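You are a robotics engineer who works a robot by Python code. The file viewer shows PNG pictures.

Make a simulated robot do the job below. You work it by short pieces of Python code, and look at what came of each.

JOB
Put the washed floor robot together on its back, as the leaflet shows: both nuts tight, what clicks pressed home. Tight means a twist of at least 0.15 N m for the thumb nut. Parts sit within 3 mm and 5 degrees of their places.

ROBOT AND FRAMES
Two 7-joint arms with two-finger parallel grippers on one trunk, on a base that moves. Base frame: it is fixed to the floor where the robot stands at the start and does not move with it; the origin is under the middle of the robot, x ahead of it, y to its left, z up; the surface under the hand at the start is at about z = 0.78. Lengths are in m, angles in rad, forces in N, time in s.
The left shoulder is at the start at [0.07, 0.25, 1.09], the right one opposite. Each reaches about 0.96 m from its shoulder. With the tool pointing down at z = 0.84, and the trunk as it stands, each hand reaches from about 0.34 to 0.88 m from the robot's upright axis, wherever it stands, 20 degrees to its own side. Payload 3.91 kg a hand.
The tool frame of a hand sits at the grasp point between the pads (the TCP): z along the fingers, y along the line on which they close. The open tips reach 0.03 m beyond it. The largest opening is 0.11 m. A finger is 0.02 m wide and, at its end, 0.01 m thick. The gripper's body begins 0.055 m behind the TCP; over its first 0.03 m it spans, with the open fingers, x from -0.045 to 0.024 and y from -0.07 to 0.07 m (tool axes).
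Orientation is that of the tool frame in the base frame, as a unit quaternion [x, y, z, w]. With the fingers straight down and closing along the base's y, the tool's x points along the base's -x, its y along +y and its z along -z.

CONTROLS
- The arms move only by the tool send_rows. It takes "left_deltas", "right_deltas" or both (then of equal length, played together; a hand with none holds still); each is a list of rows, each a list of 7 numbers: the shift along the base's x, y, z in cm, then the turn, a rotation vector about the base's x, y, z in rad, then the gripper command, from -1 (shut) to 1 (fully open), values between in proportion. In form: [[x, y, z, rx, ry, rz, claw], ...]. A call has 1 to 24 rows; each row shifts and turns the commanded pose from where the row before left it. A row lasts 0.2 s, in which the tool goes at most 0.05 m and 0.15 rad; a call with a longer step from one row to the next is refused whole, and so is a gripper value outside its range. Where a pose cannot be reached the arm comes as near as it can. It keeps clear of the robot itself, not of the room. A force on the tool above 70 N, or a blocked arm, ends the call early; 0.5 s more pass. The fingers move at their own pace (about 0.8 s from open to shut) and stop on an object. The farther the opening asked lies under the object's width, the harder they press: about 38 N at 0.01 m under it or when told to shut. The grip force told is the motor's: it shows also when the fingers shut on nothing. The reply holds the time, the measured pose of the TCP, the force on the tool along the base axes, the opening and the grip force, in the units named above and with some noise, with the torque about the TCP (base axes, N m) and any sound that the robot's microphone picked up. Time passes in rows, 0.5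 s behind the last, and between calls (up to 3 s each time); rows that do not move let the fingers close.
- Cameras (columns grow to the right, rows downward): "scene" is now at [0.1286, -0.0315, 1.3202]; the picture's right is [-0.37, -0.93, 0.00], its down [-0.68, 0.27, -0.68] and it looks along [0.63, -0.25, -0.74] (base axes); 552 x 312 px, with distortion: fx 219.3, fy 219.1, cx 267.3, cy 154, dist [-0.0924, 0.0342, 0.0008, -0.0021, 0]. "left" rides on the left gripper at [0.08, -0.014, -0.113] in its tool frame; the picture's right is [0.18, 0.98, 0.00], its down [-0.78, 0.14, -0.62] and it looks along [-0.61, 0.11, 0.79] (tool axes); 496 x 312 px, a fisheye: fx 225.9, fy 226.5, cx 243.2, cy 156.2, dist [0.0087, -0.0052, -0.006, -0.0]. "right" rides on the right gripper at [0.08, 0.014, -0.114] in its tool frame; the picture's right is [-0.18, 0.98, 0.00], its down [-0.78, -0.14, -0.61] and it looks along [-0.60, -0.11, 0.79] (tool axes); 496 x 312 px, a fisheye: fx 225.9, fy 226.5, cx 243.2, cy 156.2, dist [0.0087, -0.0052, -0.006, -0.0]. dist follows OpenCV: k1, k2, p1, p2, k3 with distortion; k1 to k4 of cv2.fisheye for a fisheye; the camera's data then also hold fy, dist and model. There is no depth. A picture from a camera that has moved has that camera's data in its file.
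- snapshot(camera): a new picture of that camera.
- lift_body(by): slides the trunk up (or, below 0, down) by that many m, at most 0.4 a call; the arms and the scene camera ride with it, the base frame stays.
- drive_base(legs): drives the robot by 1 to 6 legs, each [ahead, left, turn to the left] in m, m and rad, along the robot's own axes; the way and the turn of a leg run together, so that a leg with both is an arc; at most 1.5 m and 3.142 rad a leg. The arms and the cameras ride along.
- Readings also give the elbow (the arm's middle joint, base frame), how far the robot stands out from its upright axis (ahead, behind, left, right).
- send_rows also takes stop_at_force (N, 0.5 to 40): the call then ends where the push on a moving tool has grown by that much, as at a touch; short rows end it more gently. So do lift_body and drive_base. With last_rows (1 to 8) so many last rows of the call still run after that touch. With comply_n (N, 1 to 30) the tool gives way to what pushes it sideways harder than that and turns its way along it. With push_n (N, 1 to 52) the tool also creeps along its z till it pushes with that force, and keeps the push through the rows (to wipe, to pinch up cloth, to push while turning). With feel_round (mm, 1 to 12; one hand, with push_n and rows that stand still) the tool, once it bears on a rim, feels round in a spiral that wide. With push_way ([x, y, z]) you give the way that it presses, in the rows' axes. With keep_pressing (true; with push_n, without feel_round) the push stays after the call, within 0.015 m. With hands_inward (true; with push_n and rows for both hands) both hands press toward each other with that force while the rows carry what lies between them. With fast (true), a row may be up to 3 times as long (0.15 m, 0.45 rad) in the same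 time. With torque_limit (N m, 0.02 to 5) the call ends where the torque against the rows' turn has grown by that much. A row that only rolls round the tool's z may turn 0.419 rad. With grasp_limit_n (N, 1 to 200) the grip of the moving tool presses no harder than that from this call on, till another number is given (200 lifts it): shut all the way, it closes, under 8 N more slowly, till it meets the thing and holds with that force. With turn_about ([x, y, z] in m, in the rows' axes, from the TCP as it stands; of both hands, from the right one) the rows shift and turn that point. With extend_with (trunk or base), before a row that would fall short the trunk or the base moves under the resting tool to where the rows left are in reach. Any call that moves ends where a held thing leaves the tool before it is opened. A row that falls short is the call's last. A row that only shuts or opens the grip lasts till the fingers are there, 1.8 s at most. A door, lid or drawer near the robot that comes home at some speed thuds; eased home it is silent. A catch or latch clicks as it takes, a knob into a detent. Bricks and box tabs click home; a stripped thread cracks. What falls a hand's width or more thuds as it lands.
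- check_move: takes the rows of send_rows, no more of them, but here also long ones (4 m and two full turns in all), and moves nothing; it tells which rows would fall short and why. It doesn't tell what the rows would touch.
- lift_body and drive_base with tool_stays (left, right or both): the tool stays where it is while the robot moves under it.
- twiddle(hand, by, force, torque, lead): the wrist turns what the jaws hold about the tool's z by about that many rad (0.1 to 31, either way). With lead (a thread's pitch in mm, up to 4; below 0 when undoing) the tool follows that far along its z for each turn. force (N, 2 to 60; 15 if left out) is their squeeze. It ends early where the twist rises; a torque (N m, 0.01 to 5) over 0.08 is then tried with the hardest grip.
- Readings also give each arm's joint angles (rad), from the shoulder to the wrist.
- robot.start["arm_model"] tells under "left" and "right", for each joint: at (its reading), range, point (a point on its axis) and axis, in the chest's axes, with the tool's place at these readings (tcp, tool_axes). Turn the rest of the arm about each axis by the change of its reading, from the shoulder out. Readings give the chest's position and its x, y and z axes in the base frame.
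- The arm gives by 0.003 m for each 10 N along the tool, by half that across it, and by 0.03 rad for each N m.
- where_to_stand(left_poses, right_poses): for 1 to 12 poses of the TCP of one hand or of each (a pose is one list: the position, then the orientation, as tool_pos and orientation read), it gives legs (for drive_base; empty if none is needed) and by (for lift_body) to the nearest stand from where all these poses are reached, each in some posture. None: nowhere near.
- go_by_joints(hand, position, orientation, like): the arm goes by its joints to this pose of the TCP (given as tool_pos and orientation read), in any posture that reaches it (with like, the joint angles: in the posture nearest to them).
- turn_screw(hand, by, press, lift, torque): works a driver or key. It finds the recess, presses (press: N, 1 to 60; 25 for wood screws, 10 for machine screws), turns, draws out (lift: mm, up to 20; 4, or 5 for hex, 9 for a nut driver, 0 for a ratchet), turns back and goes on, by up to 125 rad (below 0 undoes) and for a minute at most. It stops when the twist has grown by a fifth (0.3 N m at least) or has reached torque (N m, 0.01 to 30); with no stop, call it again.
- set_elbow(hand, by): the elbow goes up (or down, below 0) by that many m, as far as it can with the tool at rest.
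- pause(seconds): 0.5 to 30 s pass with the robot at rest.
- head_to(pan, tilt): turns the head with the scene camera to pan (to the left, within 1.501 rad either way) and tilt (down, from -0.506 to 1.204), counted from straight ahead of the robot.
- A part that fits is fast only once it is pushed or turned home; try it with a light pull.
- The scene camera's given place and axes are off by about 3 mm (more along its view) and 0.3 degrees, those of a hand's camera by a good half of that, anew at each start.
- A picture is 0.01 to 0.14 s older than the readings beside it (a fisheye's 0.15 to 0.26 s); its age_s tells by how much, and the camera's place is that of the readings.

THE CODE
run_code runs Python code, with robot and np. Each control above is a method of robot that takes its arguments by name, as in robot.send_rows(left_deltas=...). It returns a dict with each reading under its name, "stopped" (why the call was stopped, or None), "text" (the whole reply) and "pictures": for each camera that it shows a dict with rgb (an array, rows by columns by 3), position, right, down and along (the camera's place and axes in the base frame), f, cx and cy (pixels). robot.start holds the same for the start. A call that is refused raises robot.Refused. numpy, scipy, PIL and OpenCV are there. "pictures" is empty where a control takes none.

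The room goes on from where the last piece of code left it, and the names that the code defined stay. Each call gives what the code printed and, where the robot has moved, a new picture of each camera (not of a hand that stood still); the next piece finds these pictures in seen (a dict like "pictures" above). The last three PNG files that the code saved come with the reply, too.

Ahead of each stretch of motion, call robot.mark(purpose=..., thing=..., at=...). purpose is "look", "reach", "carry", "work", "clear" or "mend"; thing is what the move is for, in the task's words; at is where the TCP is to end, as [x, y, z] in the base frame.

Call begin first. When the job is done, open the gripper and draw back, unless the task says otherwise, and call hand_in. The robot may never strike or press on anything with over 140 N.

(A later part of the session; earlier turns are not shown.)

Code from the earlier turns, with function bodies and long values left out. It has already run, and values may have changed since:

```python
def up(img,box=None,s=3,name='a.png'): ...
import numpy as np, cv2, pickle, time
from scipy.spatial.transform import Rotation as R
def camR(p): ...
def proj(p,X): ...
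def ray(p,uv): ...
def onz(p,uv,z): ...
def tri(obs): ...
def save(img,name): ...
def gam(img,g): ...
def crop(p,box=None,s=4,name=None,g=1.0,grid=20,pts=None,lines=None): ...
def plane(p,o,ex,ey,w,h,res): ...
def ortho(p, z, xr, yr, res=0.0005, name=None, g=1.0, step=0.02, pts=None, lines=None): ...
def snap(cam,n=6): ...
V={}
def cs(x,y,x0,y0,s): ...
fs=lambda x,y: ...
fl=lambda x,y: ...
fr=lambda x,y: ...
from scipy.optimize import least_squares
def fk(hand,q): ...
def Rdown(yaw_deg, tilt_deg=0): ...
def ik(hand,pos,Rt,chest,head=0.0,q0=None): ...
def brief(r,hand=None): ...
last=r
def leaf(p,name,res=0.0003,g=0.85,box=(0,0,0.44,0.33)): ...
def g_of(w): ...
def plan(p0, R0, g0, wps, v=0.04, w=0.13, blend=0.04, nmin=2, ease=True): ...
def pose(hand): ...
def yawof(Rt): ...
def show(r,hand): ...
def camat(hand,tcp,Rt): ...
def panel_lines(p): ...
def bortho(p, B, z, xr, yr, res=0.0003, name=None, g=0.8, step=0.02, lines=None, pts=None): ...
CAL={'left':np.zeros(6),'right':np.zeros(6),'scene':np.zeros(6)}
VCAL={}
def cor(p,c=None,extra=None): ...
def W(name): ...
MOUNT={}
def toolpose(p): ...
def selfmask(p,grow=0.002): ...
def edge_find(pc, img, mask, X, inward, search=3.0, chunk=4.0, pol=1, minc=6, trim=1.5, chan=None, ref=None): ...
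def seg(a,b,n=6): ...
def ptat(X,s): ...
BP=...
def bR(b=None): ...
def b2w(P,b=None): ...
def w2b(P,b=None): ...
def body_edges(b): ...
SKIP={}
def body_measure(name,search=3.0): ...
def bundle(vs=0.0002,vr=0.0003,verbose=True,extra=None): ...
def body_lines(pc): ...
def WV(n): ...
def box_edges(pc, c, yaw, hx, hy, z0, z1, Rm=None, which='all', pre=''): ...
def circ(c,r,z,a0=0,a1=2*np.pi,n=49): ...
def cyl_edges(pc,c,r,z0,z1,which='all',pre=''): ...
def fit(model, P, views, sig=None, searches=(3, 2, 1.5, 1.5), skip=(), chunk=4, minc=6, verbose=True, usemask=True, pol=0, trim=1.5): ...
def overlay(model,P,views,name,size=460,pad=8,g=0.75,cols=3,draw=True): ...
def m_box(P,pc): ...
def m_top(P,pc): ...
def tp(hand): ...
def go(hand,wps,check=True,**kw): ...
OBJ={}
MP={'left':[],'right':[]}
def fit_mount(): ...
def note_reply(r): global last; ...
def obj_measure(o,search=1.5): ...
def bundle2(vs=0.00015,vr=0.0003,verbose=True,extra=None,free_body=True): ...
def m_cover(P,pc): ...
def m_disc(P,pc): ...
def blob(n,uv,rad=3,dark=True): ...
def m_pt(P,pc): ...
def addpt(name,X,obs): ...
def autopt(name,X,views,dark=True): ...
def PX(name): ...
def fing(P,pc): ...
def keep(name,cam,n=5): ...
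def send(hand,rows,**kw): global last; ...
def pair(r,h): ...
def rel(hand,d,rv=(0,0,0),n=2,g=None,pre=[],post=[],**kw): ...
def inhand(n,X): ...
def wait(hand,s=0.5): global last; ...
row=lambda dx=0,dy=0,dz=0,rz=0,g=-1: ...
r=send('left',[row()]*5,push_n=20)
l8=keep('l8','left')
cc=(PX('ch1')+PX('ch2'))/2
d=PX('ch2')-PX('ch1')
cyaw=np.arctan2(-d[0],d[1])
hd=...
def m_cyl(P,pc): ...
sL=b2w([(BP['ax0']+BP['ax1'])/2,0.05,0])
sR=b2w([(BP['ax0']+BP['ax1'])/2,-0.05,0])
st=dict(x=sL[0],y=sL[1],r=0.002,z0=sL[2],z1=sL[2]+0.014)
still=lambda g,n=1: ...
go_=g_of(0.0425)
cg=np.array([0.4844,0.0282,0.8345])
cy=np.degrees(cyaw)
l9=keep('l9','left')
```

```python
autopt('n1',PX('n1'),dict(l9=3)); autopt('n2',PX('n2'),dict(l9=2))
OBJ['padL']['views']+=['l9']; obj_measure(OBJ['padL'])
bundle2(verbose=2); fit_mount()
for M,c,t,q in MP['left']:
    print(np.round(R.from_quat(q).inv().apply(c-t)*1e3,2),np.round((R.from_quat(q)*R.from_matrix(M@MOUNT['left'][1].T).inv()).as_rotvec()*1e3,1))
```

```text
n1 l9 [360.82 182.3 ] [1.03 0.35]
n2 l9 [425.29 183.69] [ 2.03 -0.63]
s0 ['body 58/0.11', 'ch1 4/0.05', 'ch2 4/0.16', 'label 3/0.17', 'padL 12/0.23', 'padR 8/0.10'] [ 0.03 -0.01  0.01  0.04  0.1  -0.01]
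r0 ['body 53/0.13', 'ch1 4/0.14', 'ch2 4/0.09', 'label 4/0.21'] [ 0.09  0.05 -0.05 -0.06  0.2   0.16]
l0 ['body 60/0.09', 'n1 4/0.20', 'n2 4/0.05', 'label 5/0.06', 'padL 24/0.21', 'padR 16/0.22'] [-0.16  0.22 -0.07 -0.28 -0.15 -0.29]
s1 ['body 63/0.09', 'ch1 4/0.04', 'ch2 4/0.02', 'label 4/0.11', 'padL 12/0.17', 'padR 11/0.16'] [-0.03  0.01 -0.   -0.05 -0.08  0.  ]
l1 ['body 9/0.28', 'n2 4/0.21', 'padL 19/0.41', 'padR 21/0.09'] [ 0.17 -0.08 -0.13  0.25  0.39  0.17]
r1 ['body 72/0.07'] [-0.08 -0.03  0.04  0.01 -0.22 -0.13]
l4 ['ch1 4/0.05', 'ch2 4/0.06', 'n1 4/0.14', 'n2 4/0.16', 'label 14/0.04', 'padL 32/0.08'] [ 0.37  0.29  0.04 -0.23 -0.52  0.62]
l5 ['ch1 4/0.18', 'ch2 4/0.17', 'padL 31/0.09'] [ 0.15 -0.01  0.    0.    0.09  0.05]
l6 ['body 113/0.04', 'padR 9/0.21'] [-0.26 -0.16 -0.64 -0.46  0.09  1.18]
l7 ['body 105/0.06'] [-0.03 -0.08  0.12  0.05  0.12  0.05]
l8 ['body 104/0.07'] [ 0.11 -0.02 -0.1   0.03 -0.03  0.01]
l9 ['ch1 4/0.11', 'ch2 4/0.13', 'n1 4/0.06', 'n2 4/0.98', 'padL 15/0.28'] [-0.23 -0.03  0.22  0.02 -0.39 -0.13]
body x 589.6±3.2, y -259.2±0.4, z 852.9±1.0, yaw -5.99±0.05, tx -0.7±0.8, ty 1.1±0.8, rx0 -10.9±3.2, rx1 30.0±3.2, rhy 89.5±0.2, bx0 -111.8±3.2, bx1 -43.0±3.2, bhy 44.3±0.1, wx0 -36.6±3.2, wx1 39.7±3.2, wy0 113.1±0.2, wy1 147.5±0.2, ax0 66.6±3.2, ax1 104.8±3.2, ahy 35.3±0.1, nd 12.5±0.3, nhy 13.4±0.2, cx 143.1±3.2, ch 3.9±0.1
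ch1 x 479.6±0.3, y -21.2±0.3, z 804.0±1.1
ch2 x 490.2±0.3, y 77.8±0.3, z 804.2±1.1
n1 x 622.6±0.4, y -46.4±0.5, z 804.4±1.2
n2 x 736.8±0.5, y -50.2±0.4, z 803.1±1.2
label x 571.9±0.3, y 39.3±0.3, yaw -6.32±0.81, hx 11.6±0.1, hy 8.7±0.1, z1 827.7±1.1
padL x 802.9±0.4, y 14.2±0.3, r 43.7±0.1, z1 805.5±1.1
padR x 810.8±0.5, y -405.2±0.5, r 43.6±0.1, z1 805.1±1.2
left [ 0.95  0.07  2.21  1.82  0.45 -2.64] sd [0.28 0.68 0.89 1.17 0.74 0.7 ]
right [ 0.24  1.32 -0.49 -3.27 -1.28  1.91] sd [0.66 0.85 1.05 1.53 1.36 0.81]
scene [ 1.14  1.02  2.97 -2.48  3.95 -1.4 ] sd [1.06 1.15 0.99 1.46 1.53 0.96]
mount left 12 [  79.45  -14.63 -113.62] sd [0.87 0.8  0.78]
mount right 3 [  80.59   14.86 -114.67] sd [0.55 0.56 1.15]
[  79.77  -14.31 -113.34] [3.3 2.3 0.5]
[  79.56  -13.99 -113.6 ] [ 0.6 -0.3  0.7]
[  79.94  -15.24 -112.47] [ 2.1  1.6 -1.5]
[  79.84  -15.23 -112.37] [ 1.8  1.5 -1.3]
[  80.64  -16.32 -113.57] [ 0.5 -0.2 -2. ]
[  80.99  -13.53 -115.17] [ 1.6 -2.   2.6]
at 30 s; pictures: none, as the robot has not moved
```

```python
cc=(PX('ch1')+PX('ch2'))/2; d=PX('ch2')-PX('ch1'); cy=np.degrees(np.arctan2(-d[0],d[1])); print(cc,cy)
cg=np.array([cc[0],cc[1],cc[2]+0.0305])
go('left',[(cg,Rdown(cy-90),g_of(0.02))],v=0.02,tail=still(-1))
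print(last['left_gripper_width'])
l10=keep('l10','left'); t10,R10=toolpose(l10)
h1=blob('l10',proj(WV('l10'),PX('ch1')),4); h2=blob('l10',proj(WV('l10'),PX('ch2')),6)
H1=onz(WV('l10'),h1,PX('ch1')[2]);H2=onz(WV('l10'),h2,PX('ch2')[2]); print(H1,H2,np.linalg.norm(H1-H2),inhand('l10',H1),inhand('l10',H2))
crop(l10,(150,20,350,200),5,'a.png',g=0.8,pts=[h1,h2]);
```

```text
[0.4849 0.0283 0.8041] -6.081812509929233
t 31.3 left pos [0.4856, 0.0269, 0.8352] yaw -96.3 z [ 0.001 -0.001] F [-0.6, -0.8, 2.0] T [0.02, 0.09, 0.01] w 0.0109 gf 38.0 stopped None ["left joints allow a turn about the tool's z of: [2.793, -3.316]"]
   rows 4 at [0.4856 0.0278 0.8343] err mm [ 0.7 -0.5 -0.3]
0.0109
[ 0.4812 -0.02    0.804 ] [0.4897 0.0782 0.8042] 0.0986334682739005 [-0.048   0.0006  0.0302] [ 0.0506 -0.0014  0.0302]
at 31 s; pictures: scene, left, a.png
```

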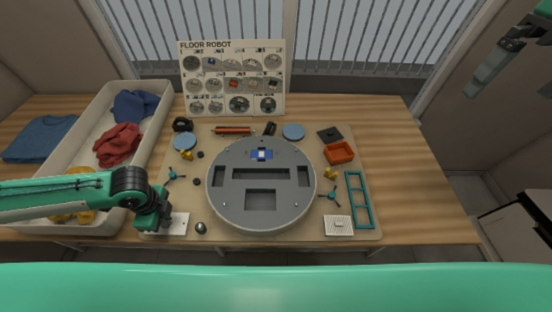

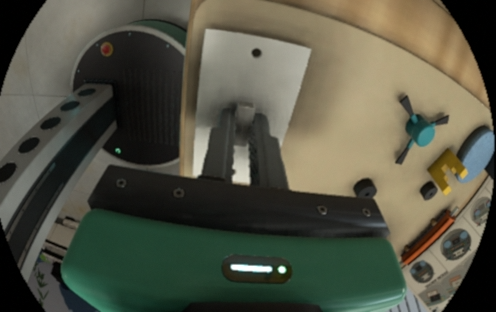

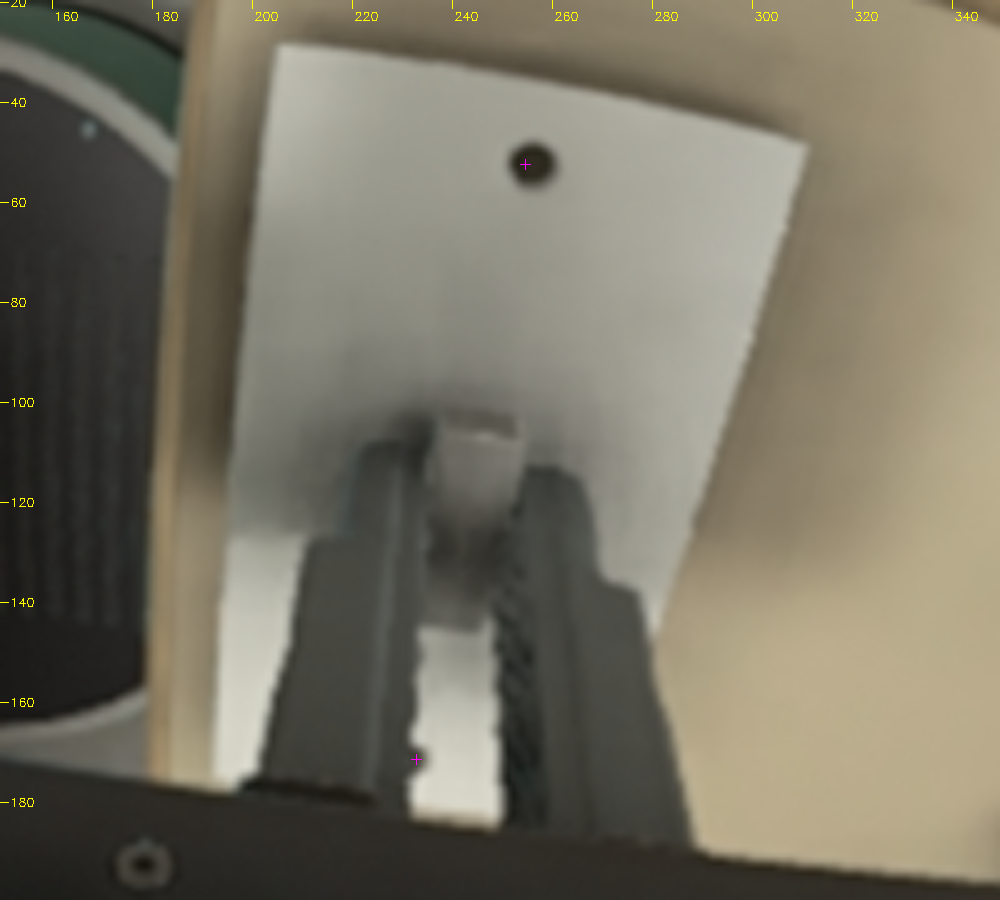

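```python
bayc=b2w([(BP['ax0']+BP['ax1'])/2,0,0]); YB=np.degrees(BP['yaw'])
hov=bayc+[0,-0.0005,0.0555]
robot.mark(purpose='carry',thing='battery cover',at=(bayc+[0,0,0.0335]).tolist())
go('left',[(cg+[0,0,0.05],None,-1),([0.53,-0.04,0.925],None,-1),(hov+[-0.015,0.025,0.015],None,-1),(hov,Rdown(YB-90),-1)],blend=0.03,tail=still(-1,2))
l11=keep('l11','left'); s5=keep('s5','scene',4)
crop(l11,(130,0,380,200),5,'a.png',g=0.8,lines=body_lines(WV('l11')));
crop(s5,(210,110,320,190),10,'b.png',g=0.8);
```

```text
t 34.2 left pos [0.6735, -0.2686, 0.9082] yaw -95.7 z [ 0.004 -0.004] F [-0.3, 0.1, -0.1] T [-0.01, 0.02, -0.03] w 0.0109 gf 37.8 stopped None ["left joints allow a turn about the tool's z of: [2.618, -3.491]"]
   rows 14 at [ 0.6736 -0.2677  0.9086] err mm [-1.3  1.   0.2]
at 34 s; pictures: scene, left, a.png, b.png
```

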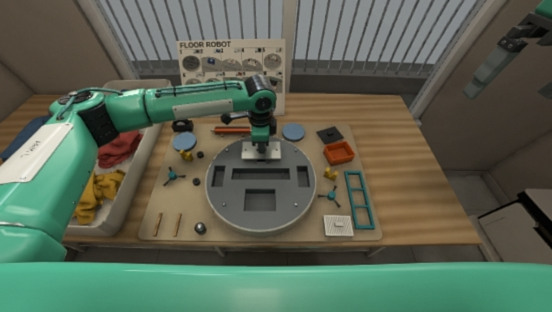

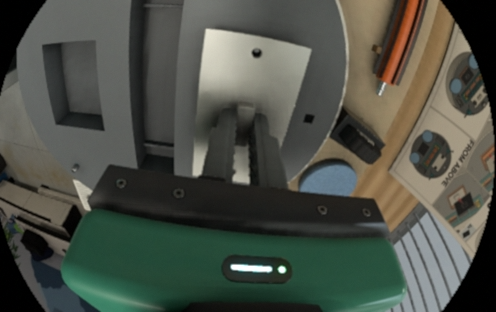

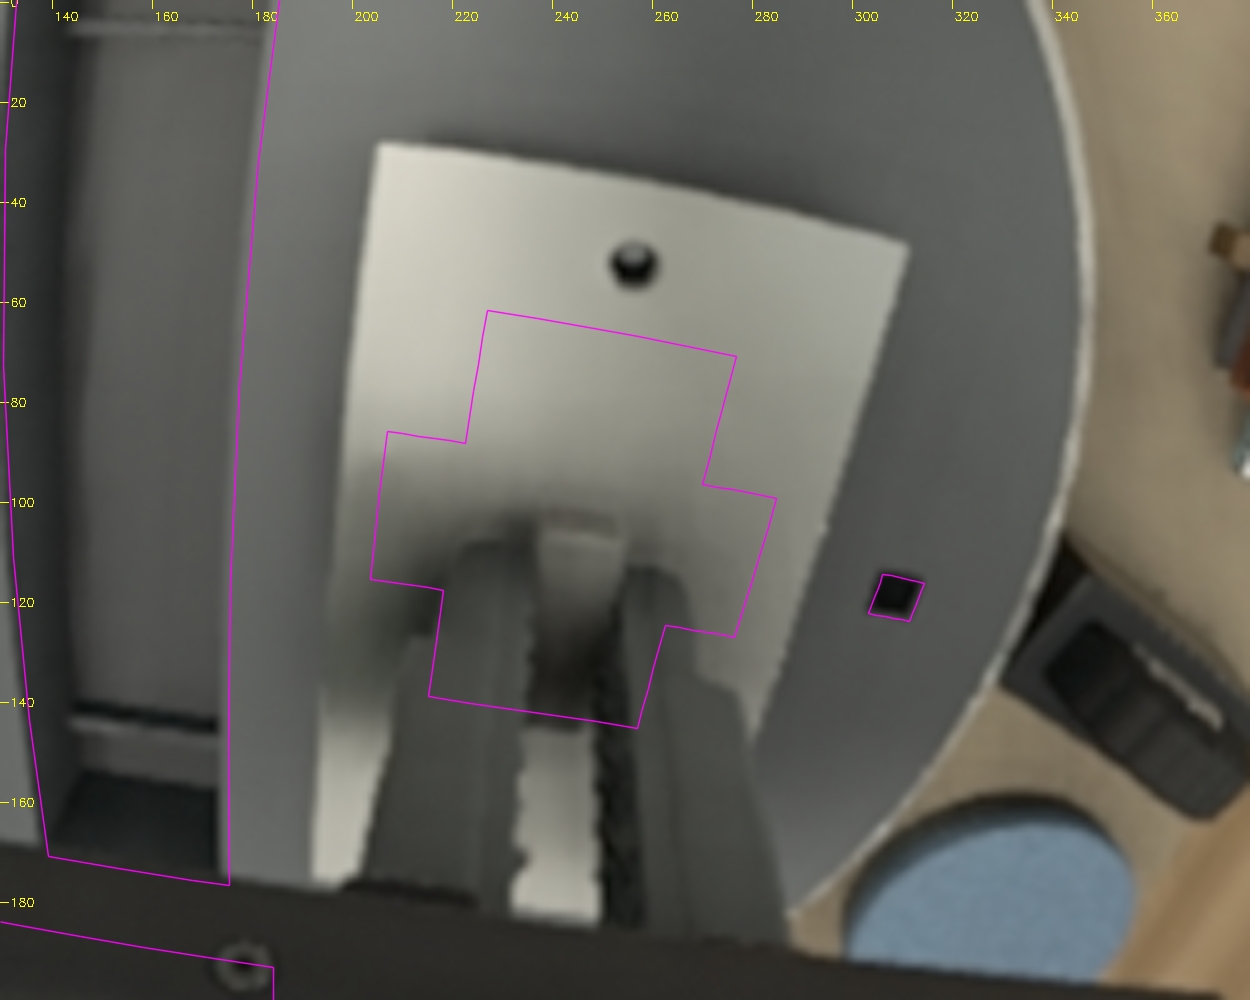

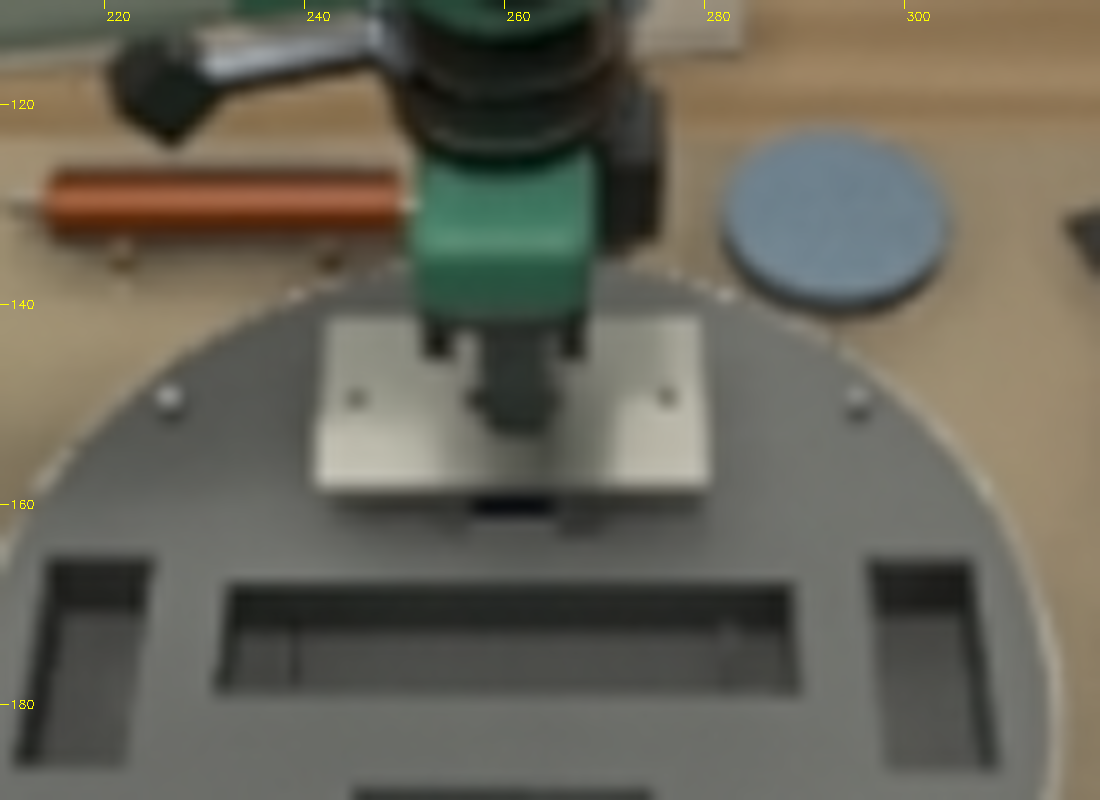

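```python
lib11=r'''
def reloc(n,searches=(4,2),st=0.001,sr=0.003,verbose=True):
    # pose of one picture from the body's edges alone
    VCAL[n]=np.zeros(6); E=body_edges(BP)
    for se in searches:
        ob=body_measure(n,se); X=np.array([ptat(E[o[0]][0],o[1]) for o in ob]); uv=np.array([o[2] for o in ob]); nr=np.array([o[3] for o in ob])
        def f(x):
            r=((proj(cor(V[n],extra=x),X)-uv)*nr).sum(1)/0.2
            return np.r_[np.sign(r)*np.sqrt(np.log1p(r**2)),x/np.r_[[st]*3,[sr]*3]]
        s=least_squares(f,VCAL[n],x_scale=1e-3); VCAL[n]=s.x
    M=camR(V[n]); r=((proj(WV(n),X)-uv)*nr).sum(1)
    if verbose: print(n,len(ob),'mad %.2f'%np.median(np.abs(r)),'shift mm (base)',np.round(M@s.x[:3]*1e3,2),'turn mrad (base)',np.round(M@s.x[3:]*1e3,2))
'''
exec(lib11); open('lib11.py','w').write(lib11)
SKIP['l11']=['bay','whR']
keepV=dict(VCAL)
for n in ['l6','l7','l8','l11']: reloc(n)
p=robot.snapshot(camera='left')['pictures']['left']; print(p['position'],l11['position'])
t11,R11=toolpose(l11); print(t11,yawof(R11),R11.apply([0,0,1]), last['left_tool_pos'])
```

```text
l6 113 mad 0.04 shift mm (base) [-0.27  0.52  0.3 ] turn mrad (base) [-0.58 -0.55 -1.03]
l7 105 mad 0.05 shift mm (base) [-0.26 -0.28 -0.07] turn mrad (base) [ 1.16 -1.14 -0.07]
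l8 103 mad 0.06 shift mm (base) [0.22 0.04 0.18] turn mrad (base) [ 0.76  0.32 -0.04]
l11 113 mad 0.04 shift mm (base) [ 1.   -1.3  -0.76] turn mrad (base) [-0.27  0.92  1.53]
[ 0.6664 -0.1868  1.0219] [ 0.6664 -0.1868  1.0219]
[ 0.6736 -0.2677  0.9086] -95.79702580855053 [ 0.0055 -0.003  -1.    ] [0.6735, -0.2686, 0.9082]
at 34 s; pictures: none, as the robot has not moved
```

```python
for n in ['l6','l7','l8','l11']:
    a=fit(m_disc,OBJ['padR']['P'],[n],dict(x=.01,y=.01),verbose=0); vc=VCAL[n]; VCAL[n]=np.zeros(6)
    b=fit(m_disc,OBJ['padR']['P'],[n],dict(x=.01,y=.01),verbose=0); VCAL[n]=vc
    print(n,'pad with body-located pose',round(a['x']*1e3,1),round(a['y']*1e3,1),' given pose',round(b['x']*1e3,1),round(b['y']*1e3,1))
for n in ['s2','s3','s4','s5']:
    SKIP[n]=['bay','cas']; reloc(n)
    a=fit(m_disc,OBJ['padR']['P'],[n],dict(x=.01,y=.01),verbose=0); print('   pad',round(a['x']*1e3,1),round(a['y']*1e3,1),V[n]['position'])
```

```text
l6 pad with body-located pose 810.2 -404.1  given pose 810.2 -404.0
l7 pad with body-located pose 810.4 -404.6  given pose 810.5 -404.6
l8 pad with body-located pose 810.3 -404.3  given pose 810.2 -404.4
l11 pad with body-located pose 810.7 -404.4  given pose 810.3 -403.9
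s2 55 mad 0.08 shift mm (base) [-0.29 -0.06  0.27] turn mrad (base) [-0.33 -0.04  1.18]
   pad 811.5 -405.1 [ 0.2376 -0.2401  1.4307]
s3 55 mad 0.07 shift mm (base) [ 0.07 -0.08  0.2 ] turn mrad (base) [-0.17  0.41  1.15]
   pad 811.3 -405.1 [ 0.2389 -0.2421  1.4329]
s4 55 mad 0.06 shift mm (base) [-0.41 -0.07  0.33] turn mrad (base) [ 0.18 -0.04  0.56]
   pad 811.3 -405.1 [ 0.2374 -0.2402  1.4329]
s5 55 mad 0.06 shift mm (base) [ 0.15 -0.09  0.09] turn mrad (base) [0.28 0.4  0.4 ]
   pad 811.0 -405.1 [ 0.2386 -0.2419  1.4329]
at 34 s; pictures: none, as the robot has not moved
```

```python
def tv(n):
    # tool pose that goes with the picture's own solved pose
    p=V[n]; q=cor(p,VCAL.get(n,np.zeros(6))); return toolpose(q)
def inhand(n,X):
    t,Rt=tv(n); return Rt.inv().apply(np.array(X)-t)
def m_cover2(P,pc):
    E=box_edges(pc,(P['x'],P['y']),P['yaw'],P['hx'],P['hy'],P['z1']-0.003,P['z1'],which='top')
    e=np.array([-np.sin(P['yaw']),np.cos(P['yaw'])])
    for s in (1,-1):
        X,iw=circ(np.array([P['x'],P['y']])+s*P['d']*e,P['r'],P['z1']); E['h%d'%s]=(X,-iw)
    return E
cv0=fit(m_cover2,dict(x=cc[0],y=cc[1],yaw=np.radians(cy),hx=0.033,hy=0.061,z1=cc[2],d=0.05,r=0.0028),['l9'],dict(x=.002,y=.002,yaw=.02,hx=.003,hy=.003,r=.001,d=0.001),verbose=2,pol=-1,trim=0.5,chunk=3)
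t11,R11=tv('l11'); print(t11,yawof(R11))
cv1=fit(m_cover2,dict(cv0,x=t11[0],y=t11[1]+0.0005,z1=t11[2]-0.0302,yaw=BP['yaw']),['l11'],dict(x=.002,y=.002,yaw=.02,z1=.001),verbose=2,pol=-1,skip=['h-1'],trim=0.5,chunk=3)
print(b2w([(BP['ax0']+BP['ax1'])/2,0,0]),np.degrees(BP['yaw']))
for n,rad in [('l6',4),('l7',4)]:
    uv=blob(n,proj(WV(n),sL+[0,0,.015]),rad,dark=False); print(n,[np.round(w2b(onz(WV(n),uv,BP['z']+h))*1e3,1) for h in (0.014,0.016,0.018)])
overlay(m_cover2,cv1,['l11'],'a.png',size=900)
```

```text
l9 {'t0': 0.0, 't1': -0.0, 't2': 0.0, 't3': -0.0, 'h1': -0.0, 'h-1': 0.1}
{'x': '485.2±0.1', 'y': '28.2±0.1', 'yaw': '-6.08±0.08', 'hx': '34.0±0.0', 'hy': '61.0±0.1', 'r': '2.9±0.1', 'd': '49.9±0.1'}
[ 0.6746 -0.269   0.9078] -95.7093426563372
  l11 {'t1': -0.0, 't2': 0.0, 't3': -0.0, 'h1': -0.3}
{'x': '674.8±0.1', 'y': '-268.7±0.0', 'yaw': '-5.52±0.07', 'z1': '875.8±0.1'}
[ 0.6748 -0.2682  0.8529] -5.986371129632791
l6 [array([85.5, 49.7, 14.1]), array([85.4, 50. , 16.1]), array([85.2, 50.4, 18.1])]
l7 [array([85.5, 50. , 14.1]), array([85.3, 50.4, 16.1]), array([85.1, 50.8, 18.1])]
at 34 s; pictures: a.png
```

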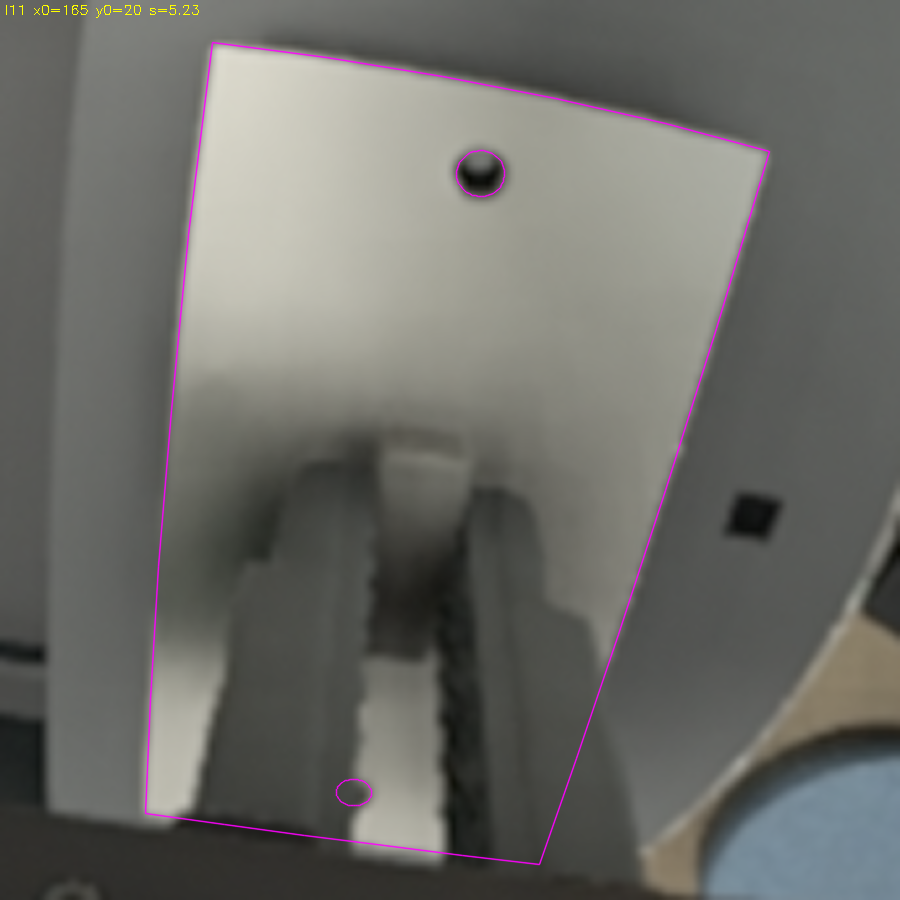

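```python
rows=[[0,0.04,-0.15,0.002,0.004,-0.008,-1],row(dz=-0.0015)]+[row(dz=-0.002)]*3+[row(dz=-0.003)]*5
r=send('left',rows,stop_at_force=5)
print(tp('left')[0])
```

```text
t 36.8 left pos [0.675, -0.2674, 0.889] yaw -96.2 z [-0.003 -0.003] F [-0.1, 0.3, -0.4] T [0.02, 0.01, 0.0] w 0.0109 gf 37.7 stopped stopped in row 10 (left hand): the force on the tool changed by as much as was asked; the commanded pose now lies on the row's line, as far along as the tool got ["left joints allow a turn about the tool's z of: [2.618, -3.491]", "stopped in row 10 (left hand): the force on the tool changed by as much as was asked; the commanded pose now lies on the row's line, as far along as the tool got"]
[ 0.6758 -0.2674  0.8891]
at 37 s; pictures: scene, left
```

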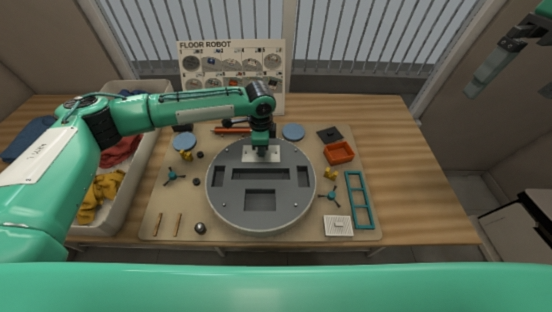

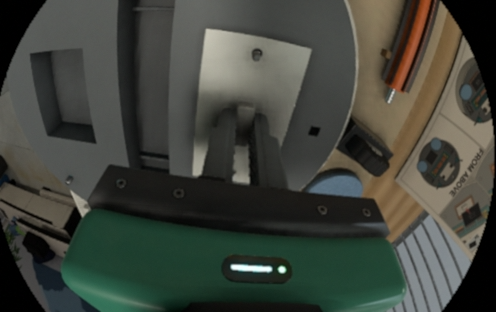

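```python
robot.mark(purpose='work',thing='battery cover',at=[0.675,-0.268,0.888])
r=send('left',[row()]*4,push_n=12)
l12=keep('l12','left'); SKIP['l12']=['bay','whR']; reloc('l12'); t12,R12=tv('l12'); print(t12)
cv2_=fit(m_cover2,dict(cv1,z1=0.857),['l12'],dict(x=.002,y=.002,yaw=.02,z1=.002),verbose=2,pol=-1,skip=['h-1','h1'],trim=0.5,chunk=3)
overlay(m_cover2,cv2_,['l12'],'a.png',size=900,draw=False)
nut1=fit(m_cyl,dict(x=0.6226,y=-0.0464,r=0.0105,z0=0.792,z1=0.8035),['l0','l4','l9','l10','s1','s0'],dict(x=.002,y=.002,r=.002,z0=.003,z1=.003),verbose=2)
nut2=fit(m_cyl,dict(nut1,x=0.7368,y=-0.050),['l0','l1','l9','l10','s1','s0'],dict(x=.002,y=.002,r=.002,z0=.003,z1=.003),verbose=2)
overlay(m_cyl,nut1,['l0','l4','l9','l10','s1','s0'],'b.png')
```

```text
t 37.8 left pos [0.675, -0.2675, 0.8889] yaw -96.2 z [-0.001 -0.001] F [-2.1, 1.7, 14.1] T [0.14, 0.01, 0.01] w 0.0109 gf 38.1 stopped None ["left joints allow a turn about the tool's z of: [2.618, -3.491]"]
l12 115 mad 0.05 shift mm (base) [ 0.74 -0.07  0.2 ] turn mrad (base) [ 1.07 -1.46  0.44]
[ 0.6751 -0.2682  0.8882]
  l12 {'t1': -0.0, 't2': 0.0, 't3': -0.0}
{'x': '675.1±0.0', 'y': '-268.0±0.0', 'yaw': '-6.14±0.07', 'z1': '856.2±0.1'}
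  l0 {'far': 0.2, 'near': 1.1, 'bot': -0.0}
  l4 {'far': 0.0, 'near': -0.1, 'bot': 0.2, 's1': 0.3}
  l9 {'far': -0.1, 'near': -0.2, 'bot': -0.1, 's1': -0.3, 's-1': 0.0}
  l10 {'bot': 1.0, 's-1': 0.5}
  s1 {'far': -0.0, 'bot': -0.0}
  s0 {'far': 0.0, 'bot': -0.2}
{'x': '623.2±0.2', 'y': '-46.5±0.3', 'r': '11.9±0.1', 'z0': '791.5±0.4', 'z1': '804.0±0.3'}
  l0 {'far': -0.0, 'near': -0.1, 'bot': 0.2}
  l1 {'far': -0.1, 'bot': 0.2}
  l9 {'far': 0.1, 'near': -0.0, 'bot': -0.1, 's1': -0.2, 's-1': 0.0}
  l10 {'far': -1.0, 'near': 0.8, 'bot': 1.0, 's1': -0.8, 's-1': 0.8}
  s1 {'far': 0.1, 'bot': -0.1}
  s0 {'far': -0.0, 'bot': -0.1}
{'x': '737.3±0.3', 'y': '-50.5±0.2', 'r': '11.7±0.2', 'z0': '790.3±0.4', 'z1': '802.8±0.3'}
at 38 s; pictures: scene, a.png, b.png
```

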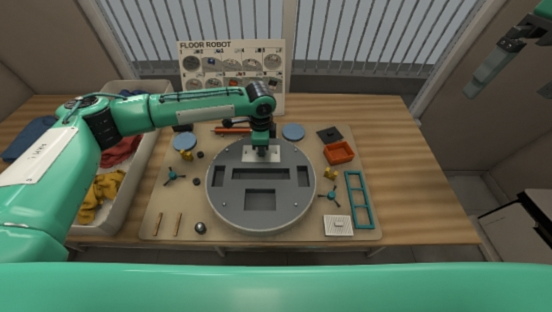

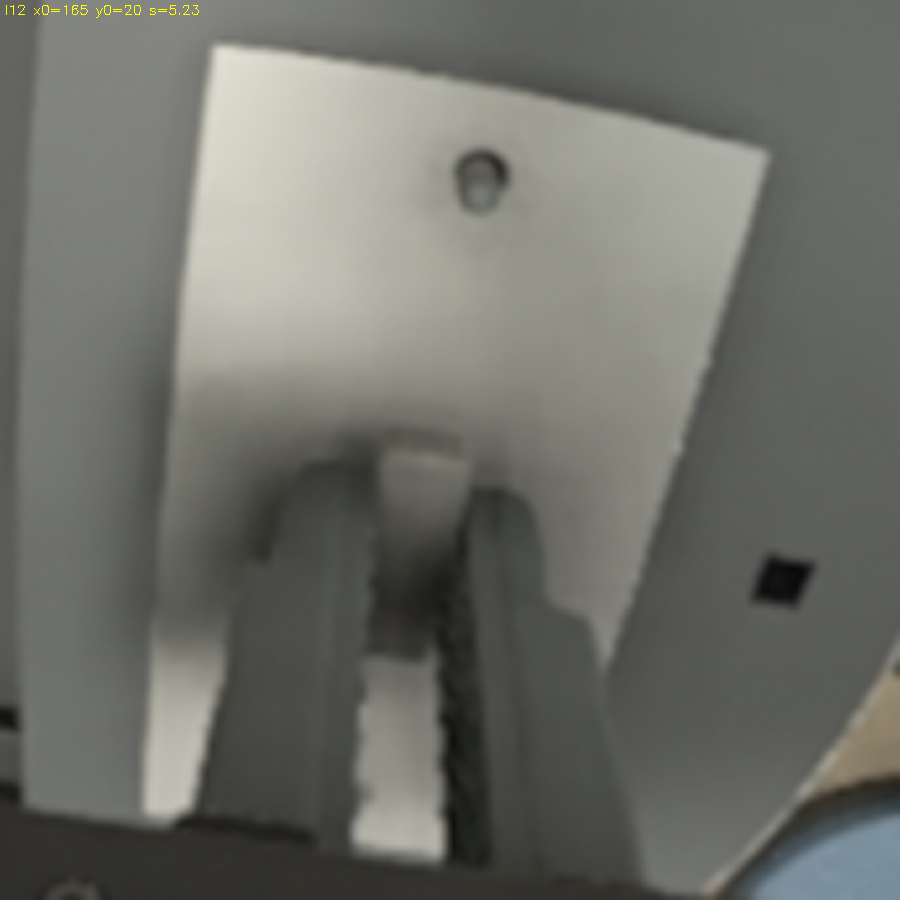

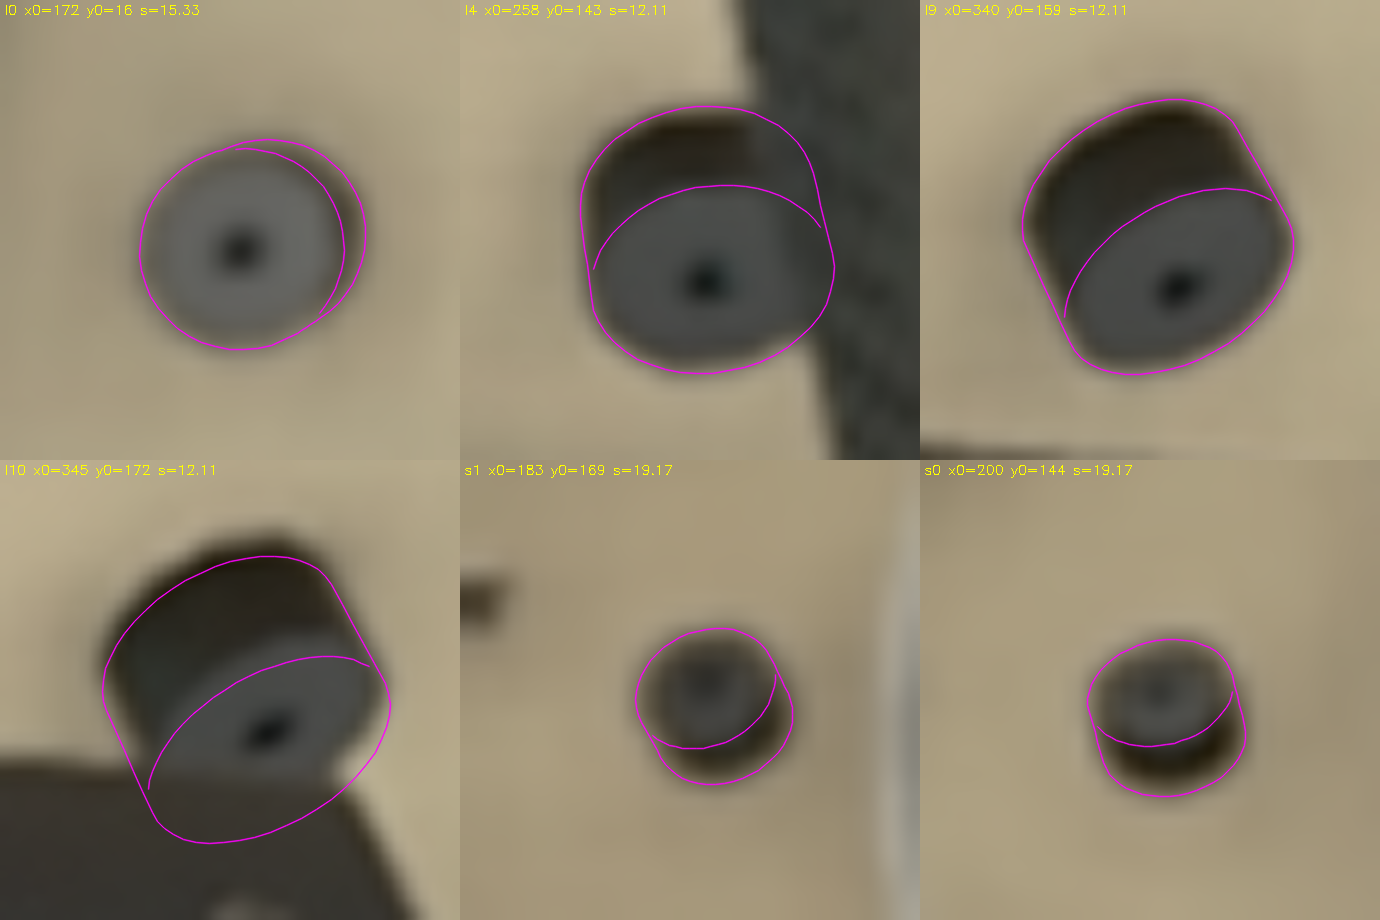

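```python
robot.mark(purpose='clear',thing='battery cover',at=[0.675,-0.268,0.91])
o=g_of(0.03)
send('left',[row(dz=0.004),row(g=o),row(dz=0.008,g=o),row(dz=0.016,g=o)])
ng=np.array([0.6229,-0.0465,0.8235])
robot.mark(purpose='reach',thing='thumb nut',at=ng.tolist())
o=g_of(0.042)
go('left',[([0.66,-0.21,0.925],None,o),([0.625,-0.055,0.915],None,o),(ng+[0,0,0.025],Rdown(YB-90),o)],blend=0.03,tail=still(o,2))
l13=keep('l13','left'); s6=keep('s6','scene',4)
n13=fit(m_cyl,dict(nut1,z0=0.7915,z1=0.8035),['l13'],dict(x=.002,y=.002,r=.0005,z0=.001,z1=.001),verbose=2)
print(tv('l13')[0])
crop(l13,(130,20,440,200),4.5,'a.png',g=0.8,lines=[proj(WV('l13'),X) for X,i in m_cyl(n13,WV('l13')).values()]);
crop(s6,(210,120,320,190),10,'b.png',g=0.8);
```

```text
t 39.1 left pos [0.6755, -0.2677, 0.9107] yaw -96.2 z [-0.001 -0.001] F [1.2, -1.0, -0.8] T [0.02, 0.0, 0.03] w 0.0296 gf 0.0 stopped None ["left joints allow a turn about the tool's z of: [2.618, -3.491]"]
t 41.5 left pos [0.6237, -0.0441, 0.8475] yaw -96.2 z [0. 0.] F [-0.8, 0.4, -0.5] T [0.01, -0.02, 0.02] w 0.042 gf 0.1 stopped None ["left joints allow a turn about the tool's z of: [2.618, -3.491]"]
   rows 11 at [ 0.623  -0.0452  0.8482] err mm [ 0.1  1.3 -0.3]
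  l13 {'far': 0.0, 'near': 0.4, 'bot': -0.0, 's1': -0.2, 's-1': -0.3}
{'x': '623.1±0.1', 'y': '-47.2±0.4', 'r': '12.1±0.1', 'z0': '791.6±0.8', 'z1': '803.5±0.7'}
[ 0.623  -0.0452  0.8482]
at 42 s; pictures: scene, left, a.png, b.png
```

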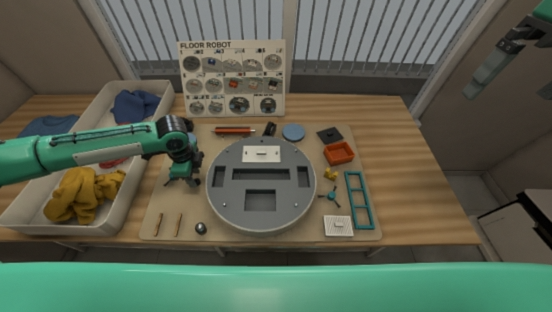

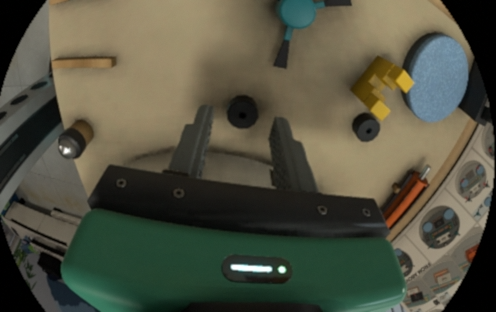

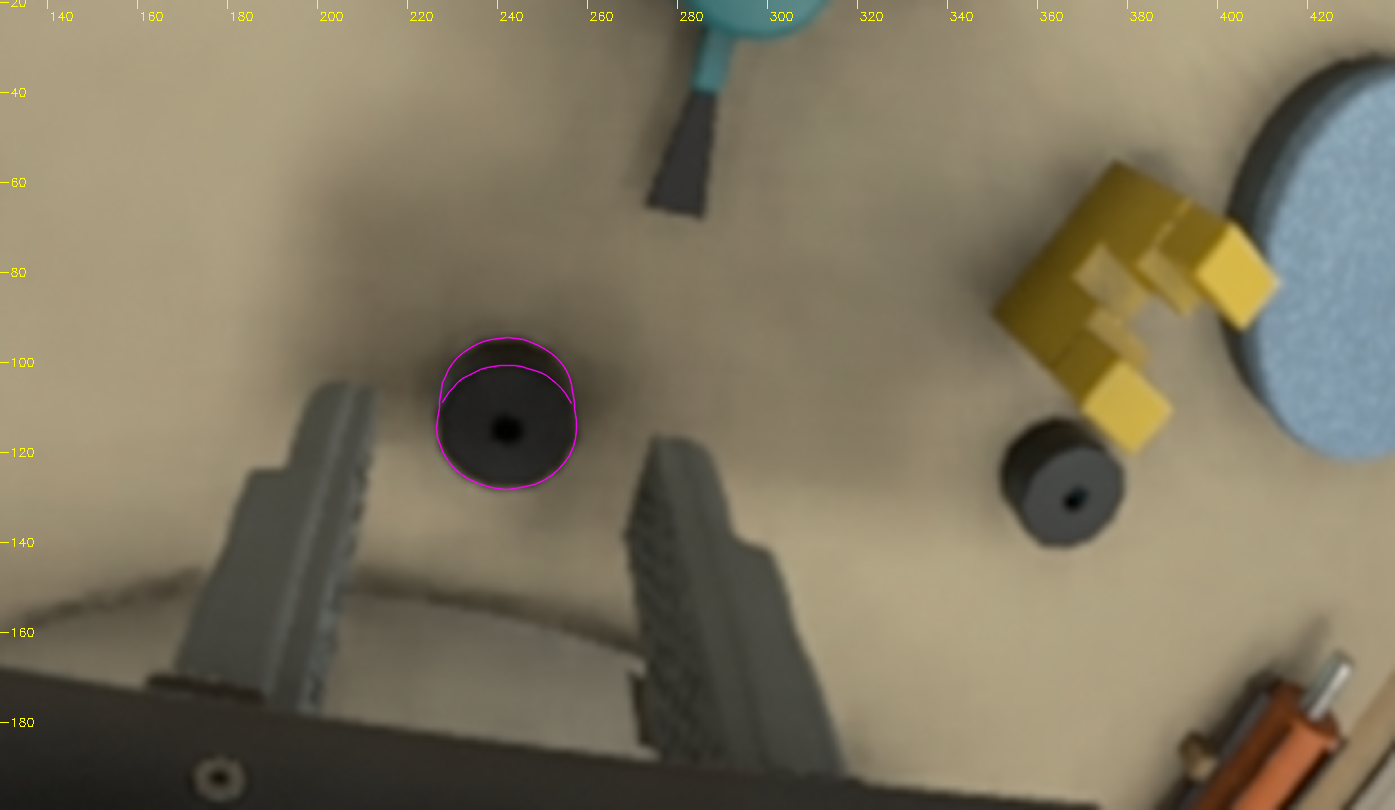

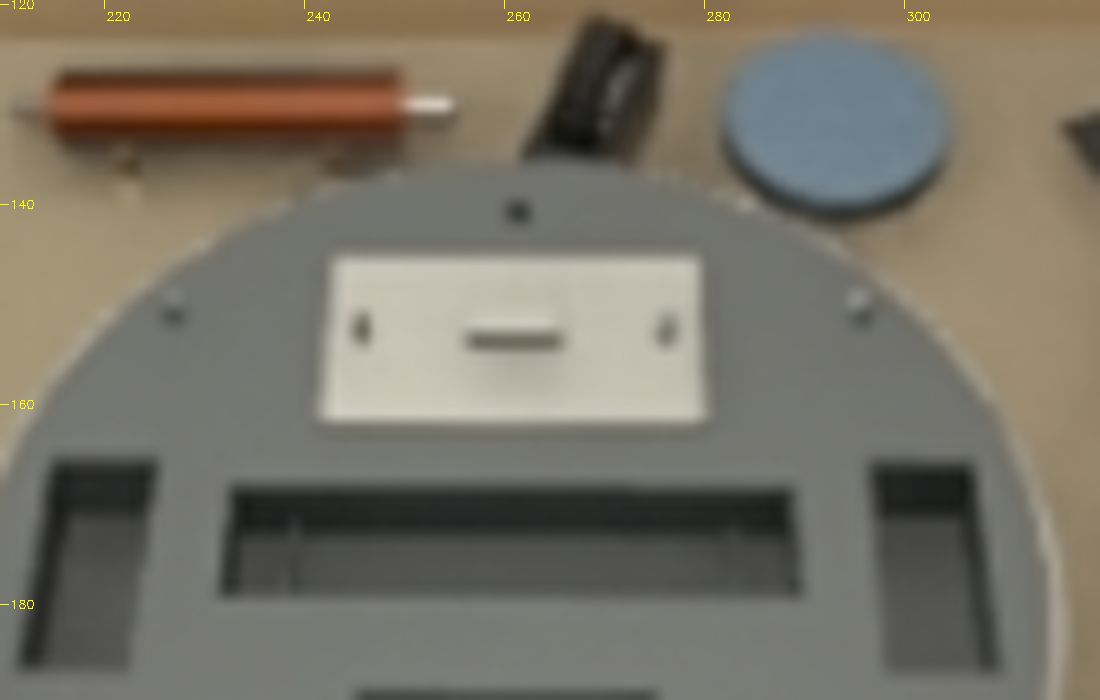

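```python
fit_mount()
t,Rt=tv('l13'); d=np.array([n13['x'],n13['y'],0.8238])-t; print(d)
o=g_of(0.034)
rel('left',d,n=3,g=o,post=still(o)+still(-1))
l14=keep('l14','left')
t14,R14=tv('l14'); n14=fit(m_cyl,dict(n13,r=0.012),['l14'],dict(x=.002,y=.002,z0=.001,z1=.001),verbose=2,usemask=False,skip=['s1','s-1'])
print(t14,inhand('l14',[n14['x'],n14['y'],n14['z1']]))
stud=lambda s:b2w([0.0856,s*0.05,0.015])
hov=stud(-1)+[0,0,0.0325+0.006]
robot.mark(purpose='carry',thing='thumb nut',at=(hov-[0,0,0.006]).tolist())
go('left',[(t14+[0,0,0.06],None,-1),([0.635,-0.11,0.925],None,-1),(hov+[-0.004,0.025,0.015],None,-1),(hov,Rdown(YB-90),-1)],blend=0.03,tail=still(-1,2))
l15=keep('l15','left'); SKIP['l15']=['bay']; reloc('l15')
crop(l15,(130,0,380,200),5,'a.png',g=0.7,lines=body_lines(WV('l15')));
```

```text
mount left 18 [  79.36  -14.67 -113.6 ] sd [0.87 0.71 0.72]
mount right 3 [  80.59   14.86 -114.67] sd [0.55 0.56 1.15]
[ 0.     -0.002  -0.0244]
t 43.2 left pos [0.622, -0.0482, 0.8249] yaw -96.2 z [-0.003  0.   ] F [0.3, 0.3, 0.8] T [0.01, 0.0, 0.02] w 0.0238 gf 37.6 stopped None ["left joints allow a turn about the tool's z of: [2.618, -3.491]"]
  l14 {'far': 0.0, 'near': 0.4, 'bot': -0.0}
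{'x': '622.2±0.1', 'y': '-45.2±0.3', 'z0': '791.9±0.7', 'z1': '803.8±0.5'}
[ 0.6223 -0.0462  0.8232] [ 0.001  -0.0001  0.0193]
t 46.2 left pos [0.6702, -0.3187, 0.9077] yaw -95.7 z [ 0.004 -0.004] F [-0.2, 0.3, -0.5] T [-0.01, 0.0, -0.02] w 0.0238 gf 37.9 stopped None ["left joints allow a turn about the tool's z of: [2.618, -3.491]"]
   rows 13 at [ 0.6707 -0.3188  0.9089] err mm [ 1.2 -0.9  2.5]
l15 104 mad 0.08 shift mm (base) [-0.77  0.92 -0.41] turn mrad (base) [-4.51  0.06 -8.83]
at 46 s; pictures: scene, left, a.png
```

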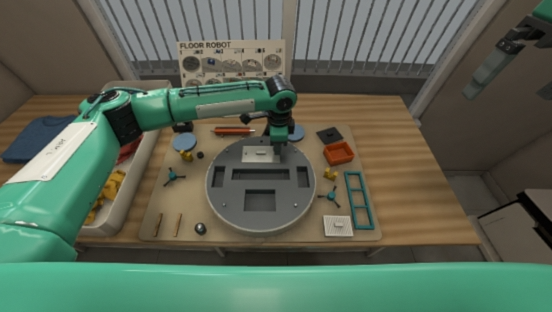

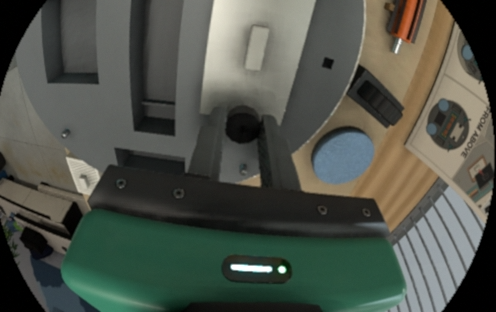

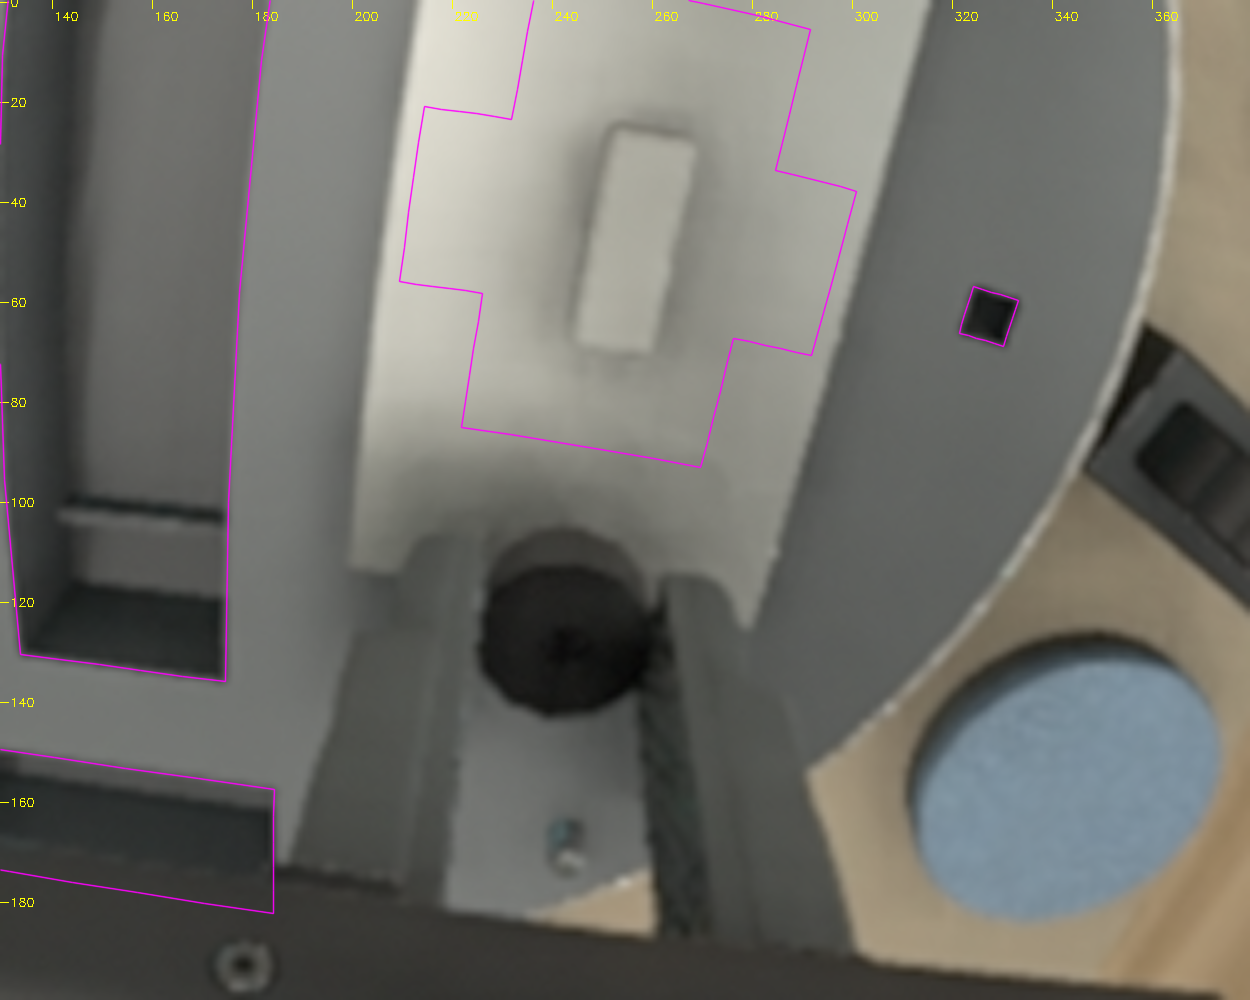

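```python
print(toolpose(l15)[0],tv('l15')[0],yawof(toolpose(l15)[1]),yawof(tv('l15')[1]))
wait('left')
l16=keep('l16','left'); SKIP['l16']=['bay']; reloc('l16')
print(toolpose(l16)[0],tv('l16')[0],yawof(toolpose(l16)[1]),yawof(tv('l16')[1]),toolpose(l16)[1].apply([0,0,1]),tv('l16')[1].apply([0,0,1]))
```

```text
[ 0.6707 -0.3188  0.9089] [ 0.6693 -0.3184  0.9088] -95.61737112530065 -96.1233006727596
t 46.7 left pos [0.67, -0.3187, 0.9078] yaw -95.7 z [ 0.004 -0.004] F [0.4, -1.0, 0.2] T [0.0, 0.01, 0.02] w 0.0238 gf 38.2 stopped None []
l16 104 mad 0.09 shift mm (base) [-0.56  0.85  0.61] turn mrad (base) [-2.55 -3.15 -0.9 ]
[ 0.6705 -0.3188  0.909 ] [ 0.6702 -0.3182  0.9098] -95.65174383111841 -95.70387438371311 [ 0.0039 -0.0031 -1.    ] [ 0.007  -0.0057 -1.    ]
at 47 s; pictures: scene
```

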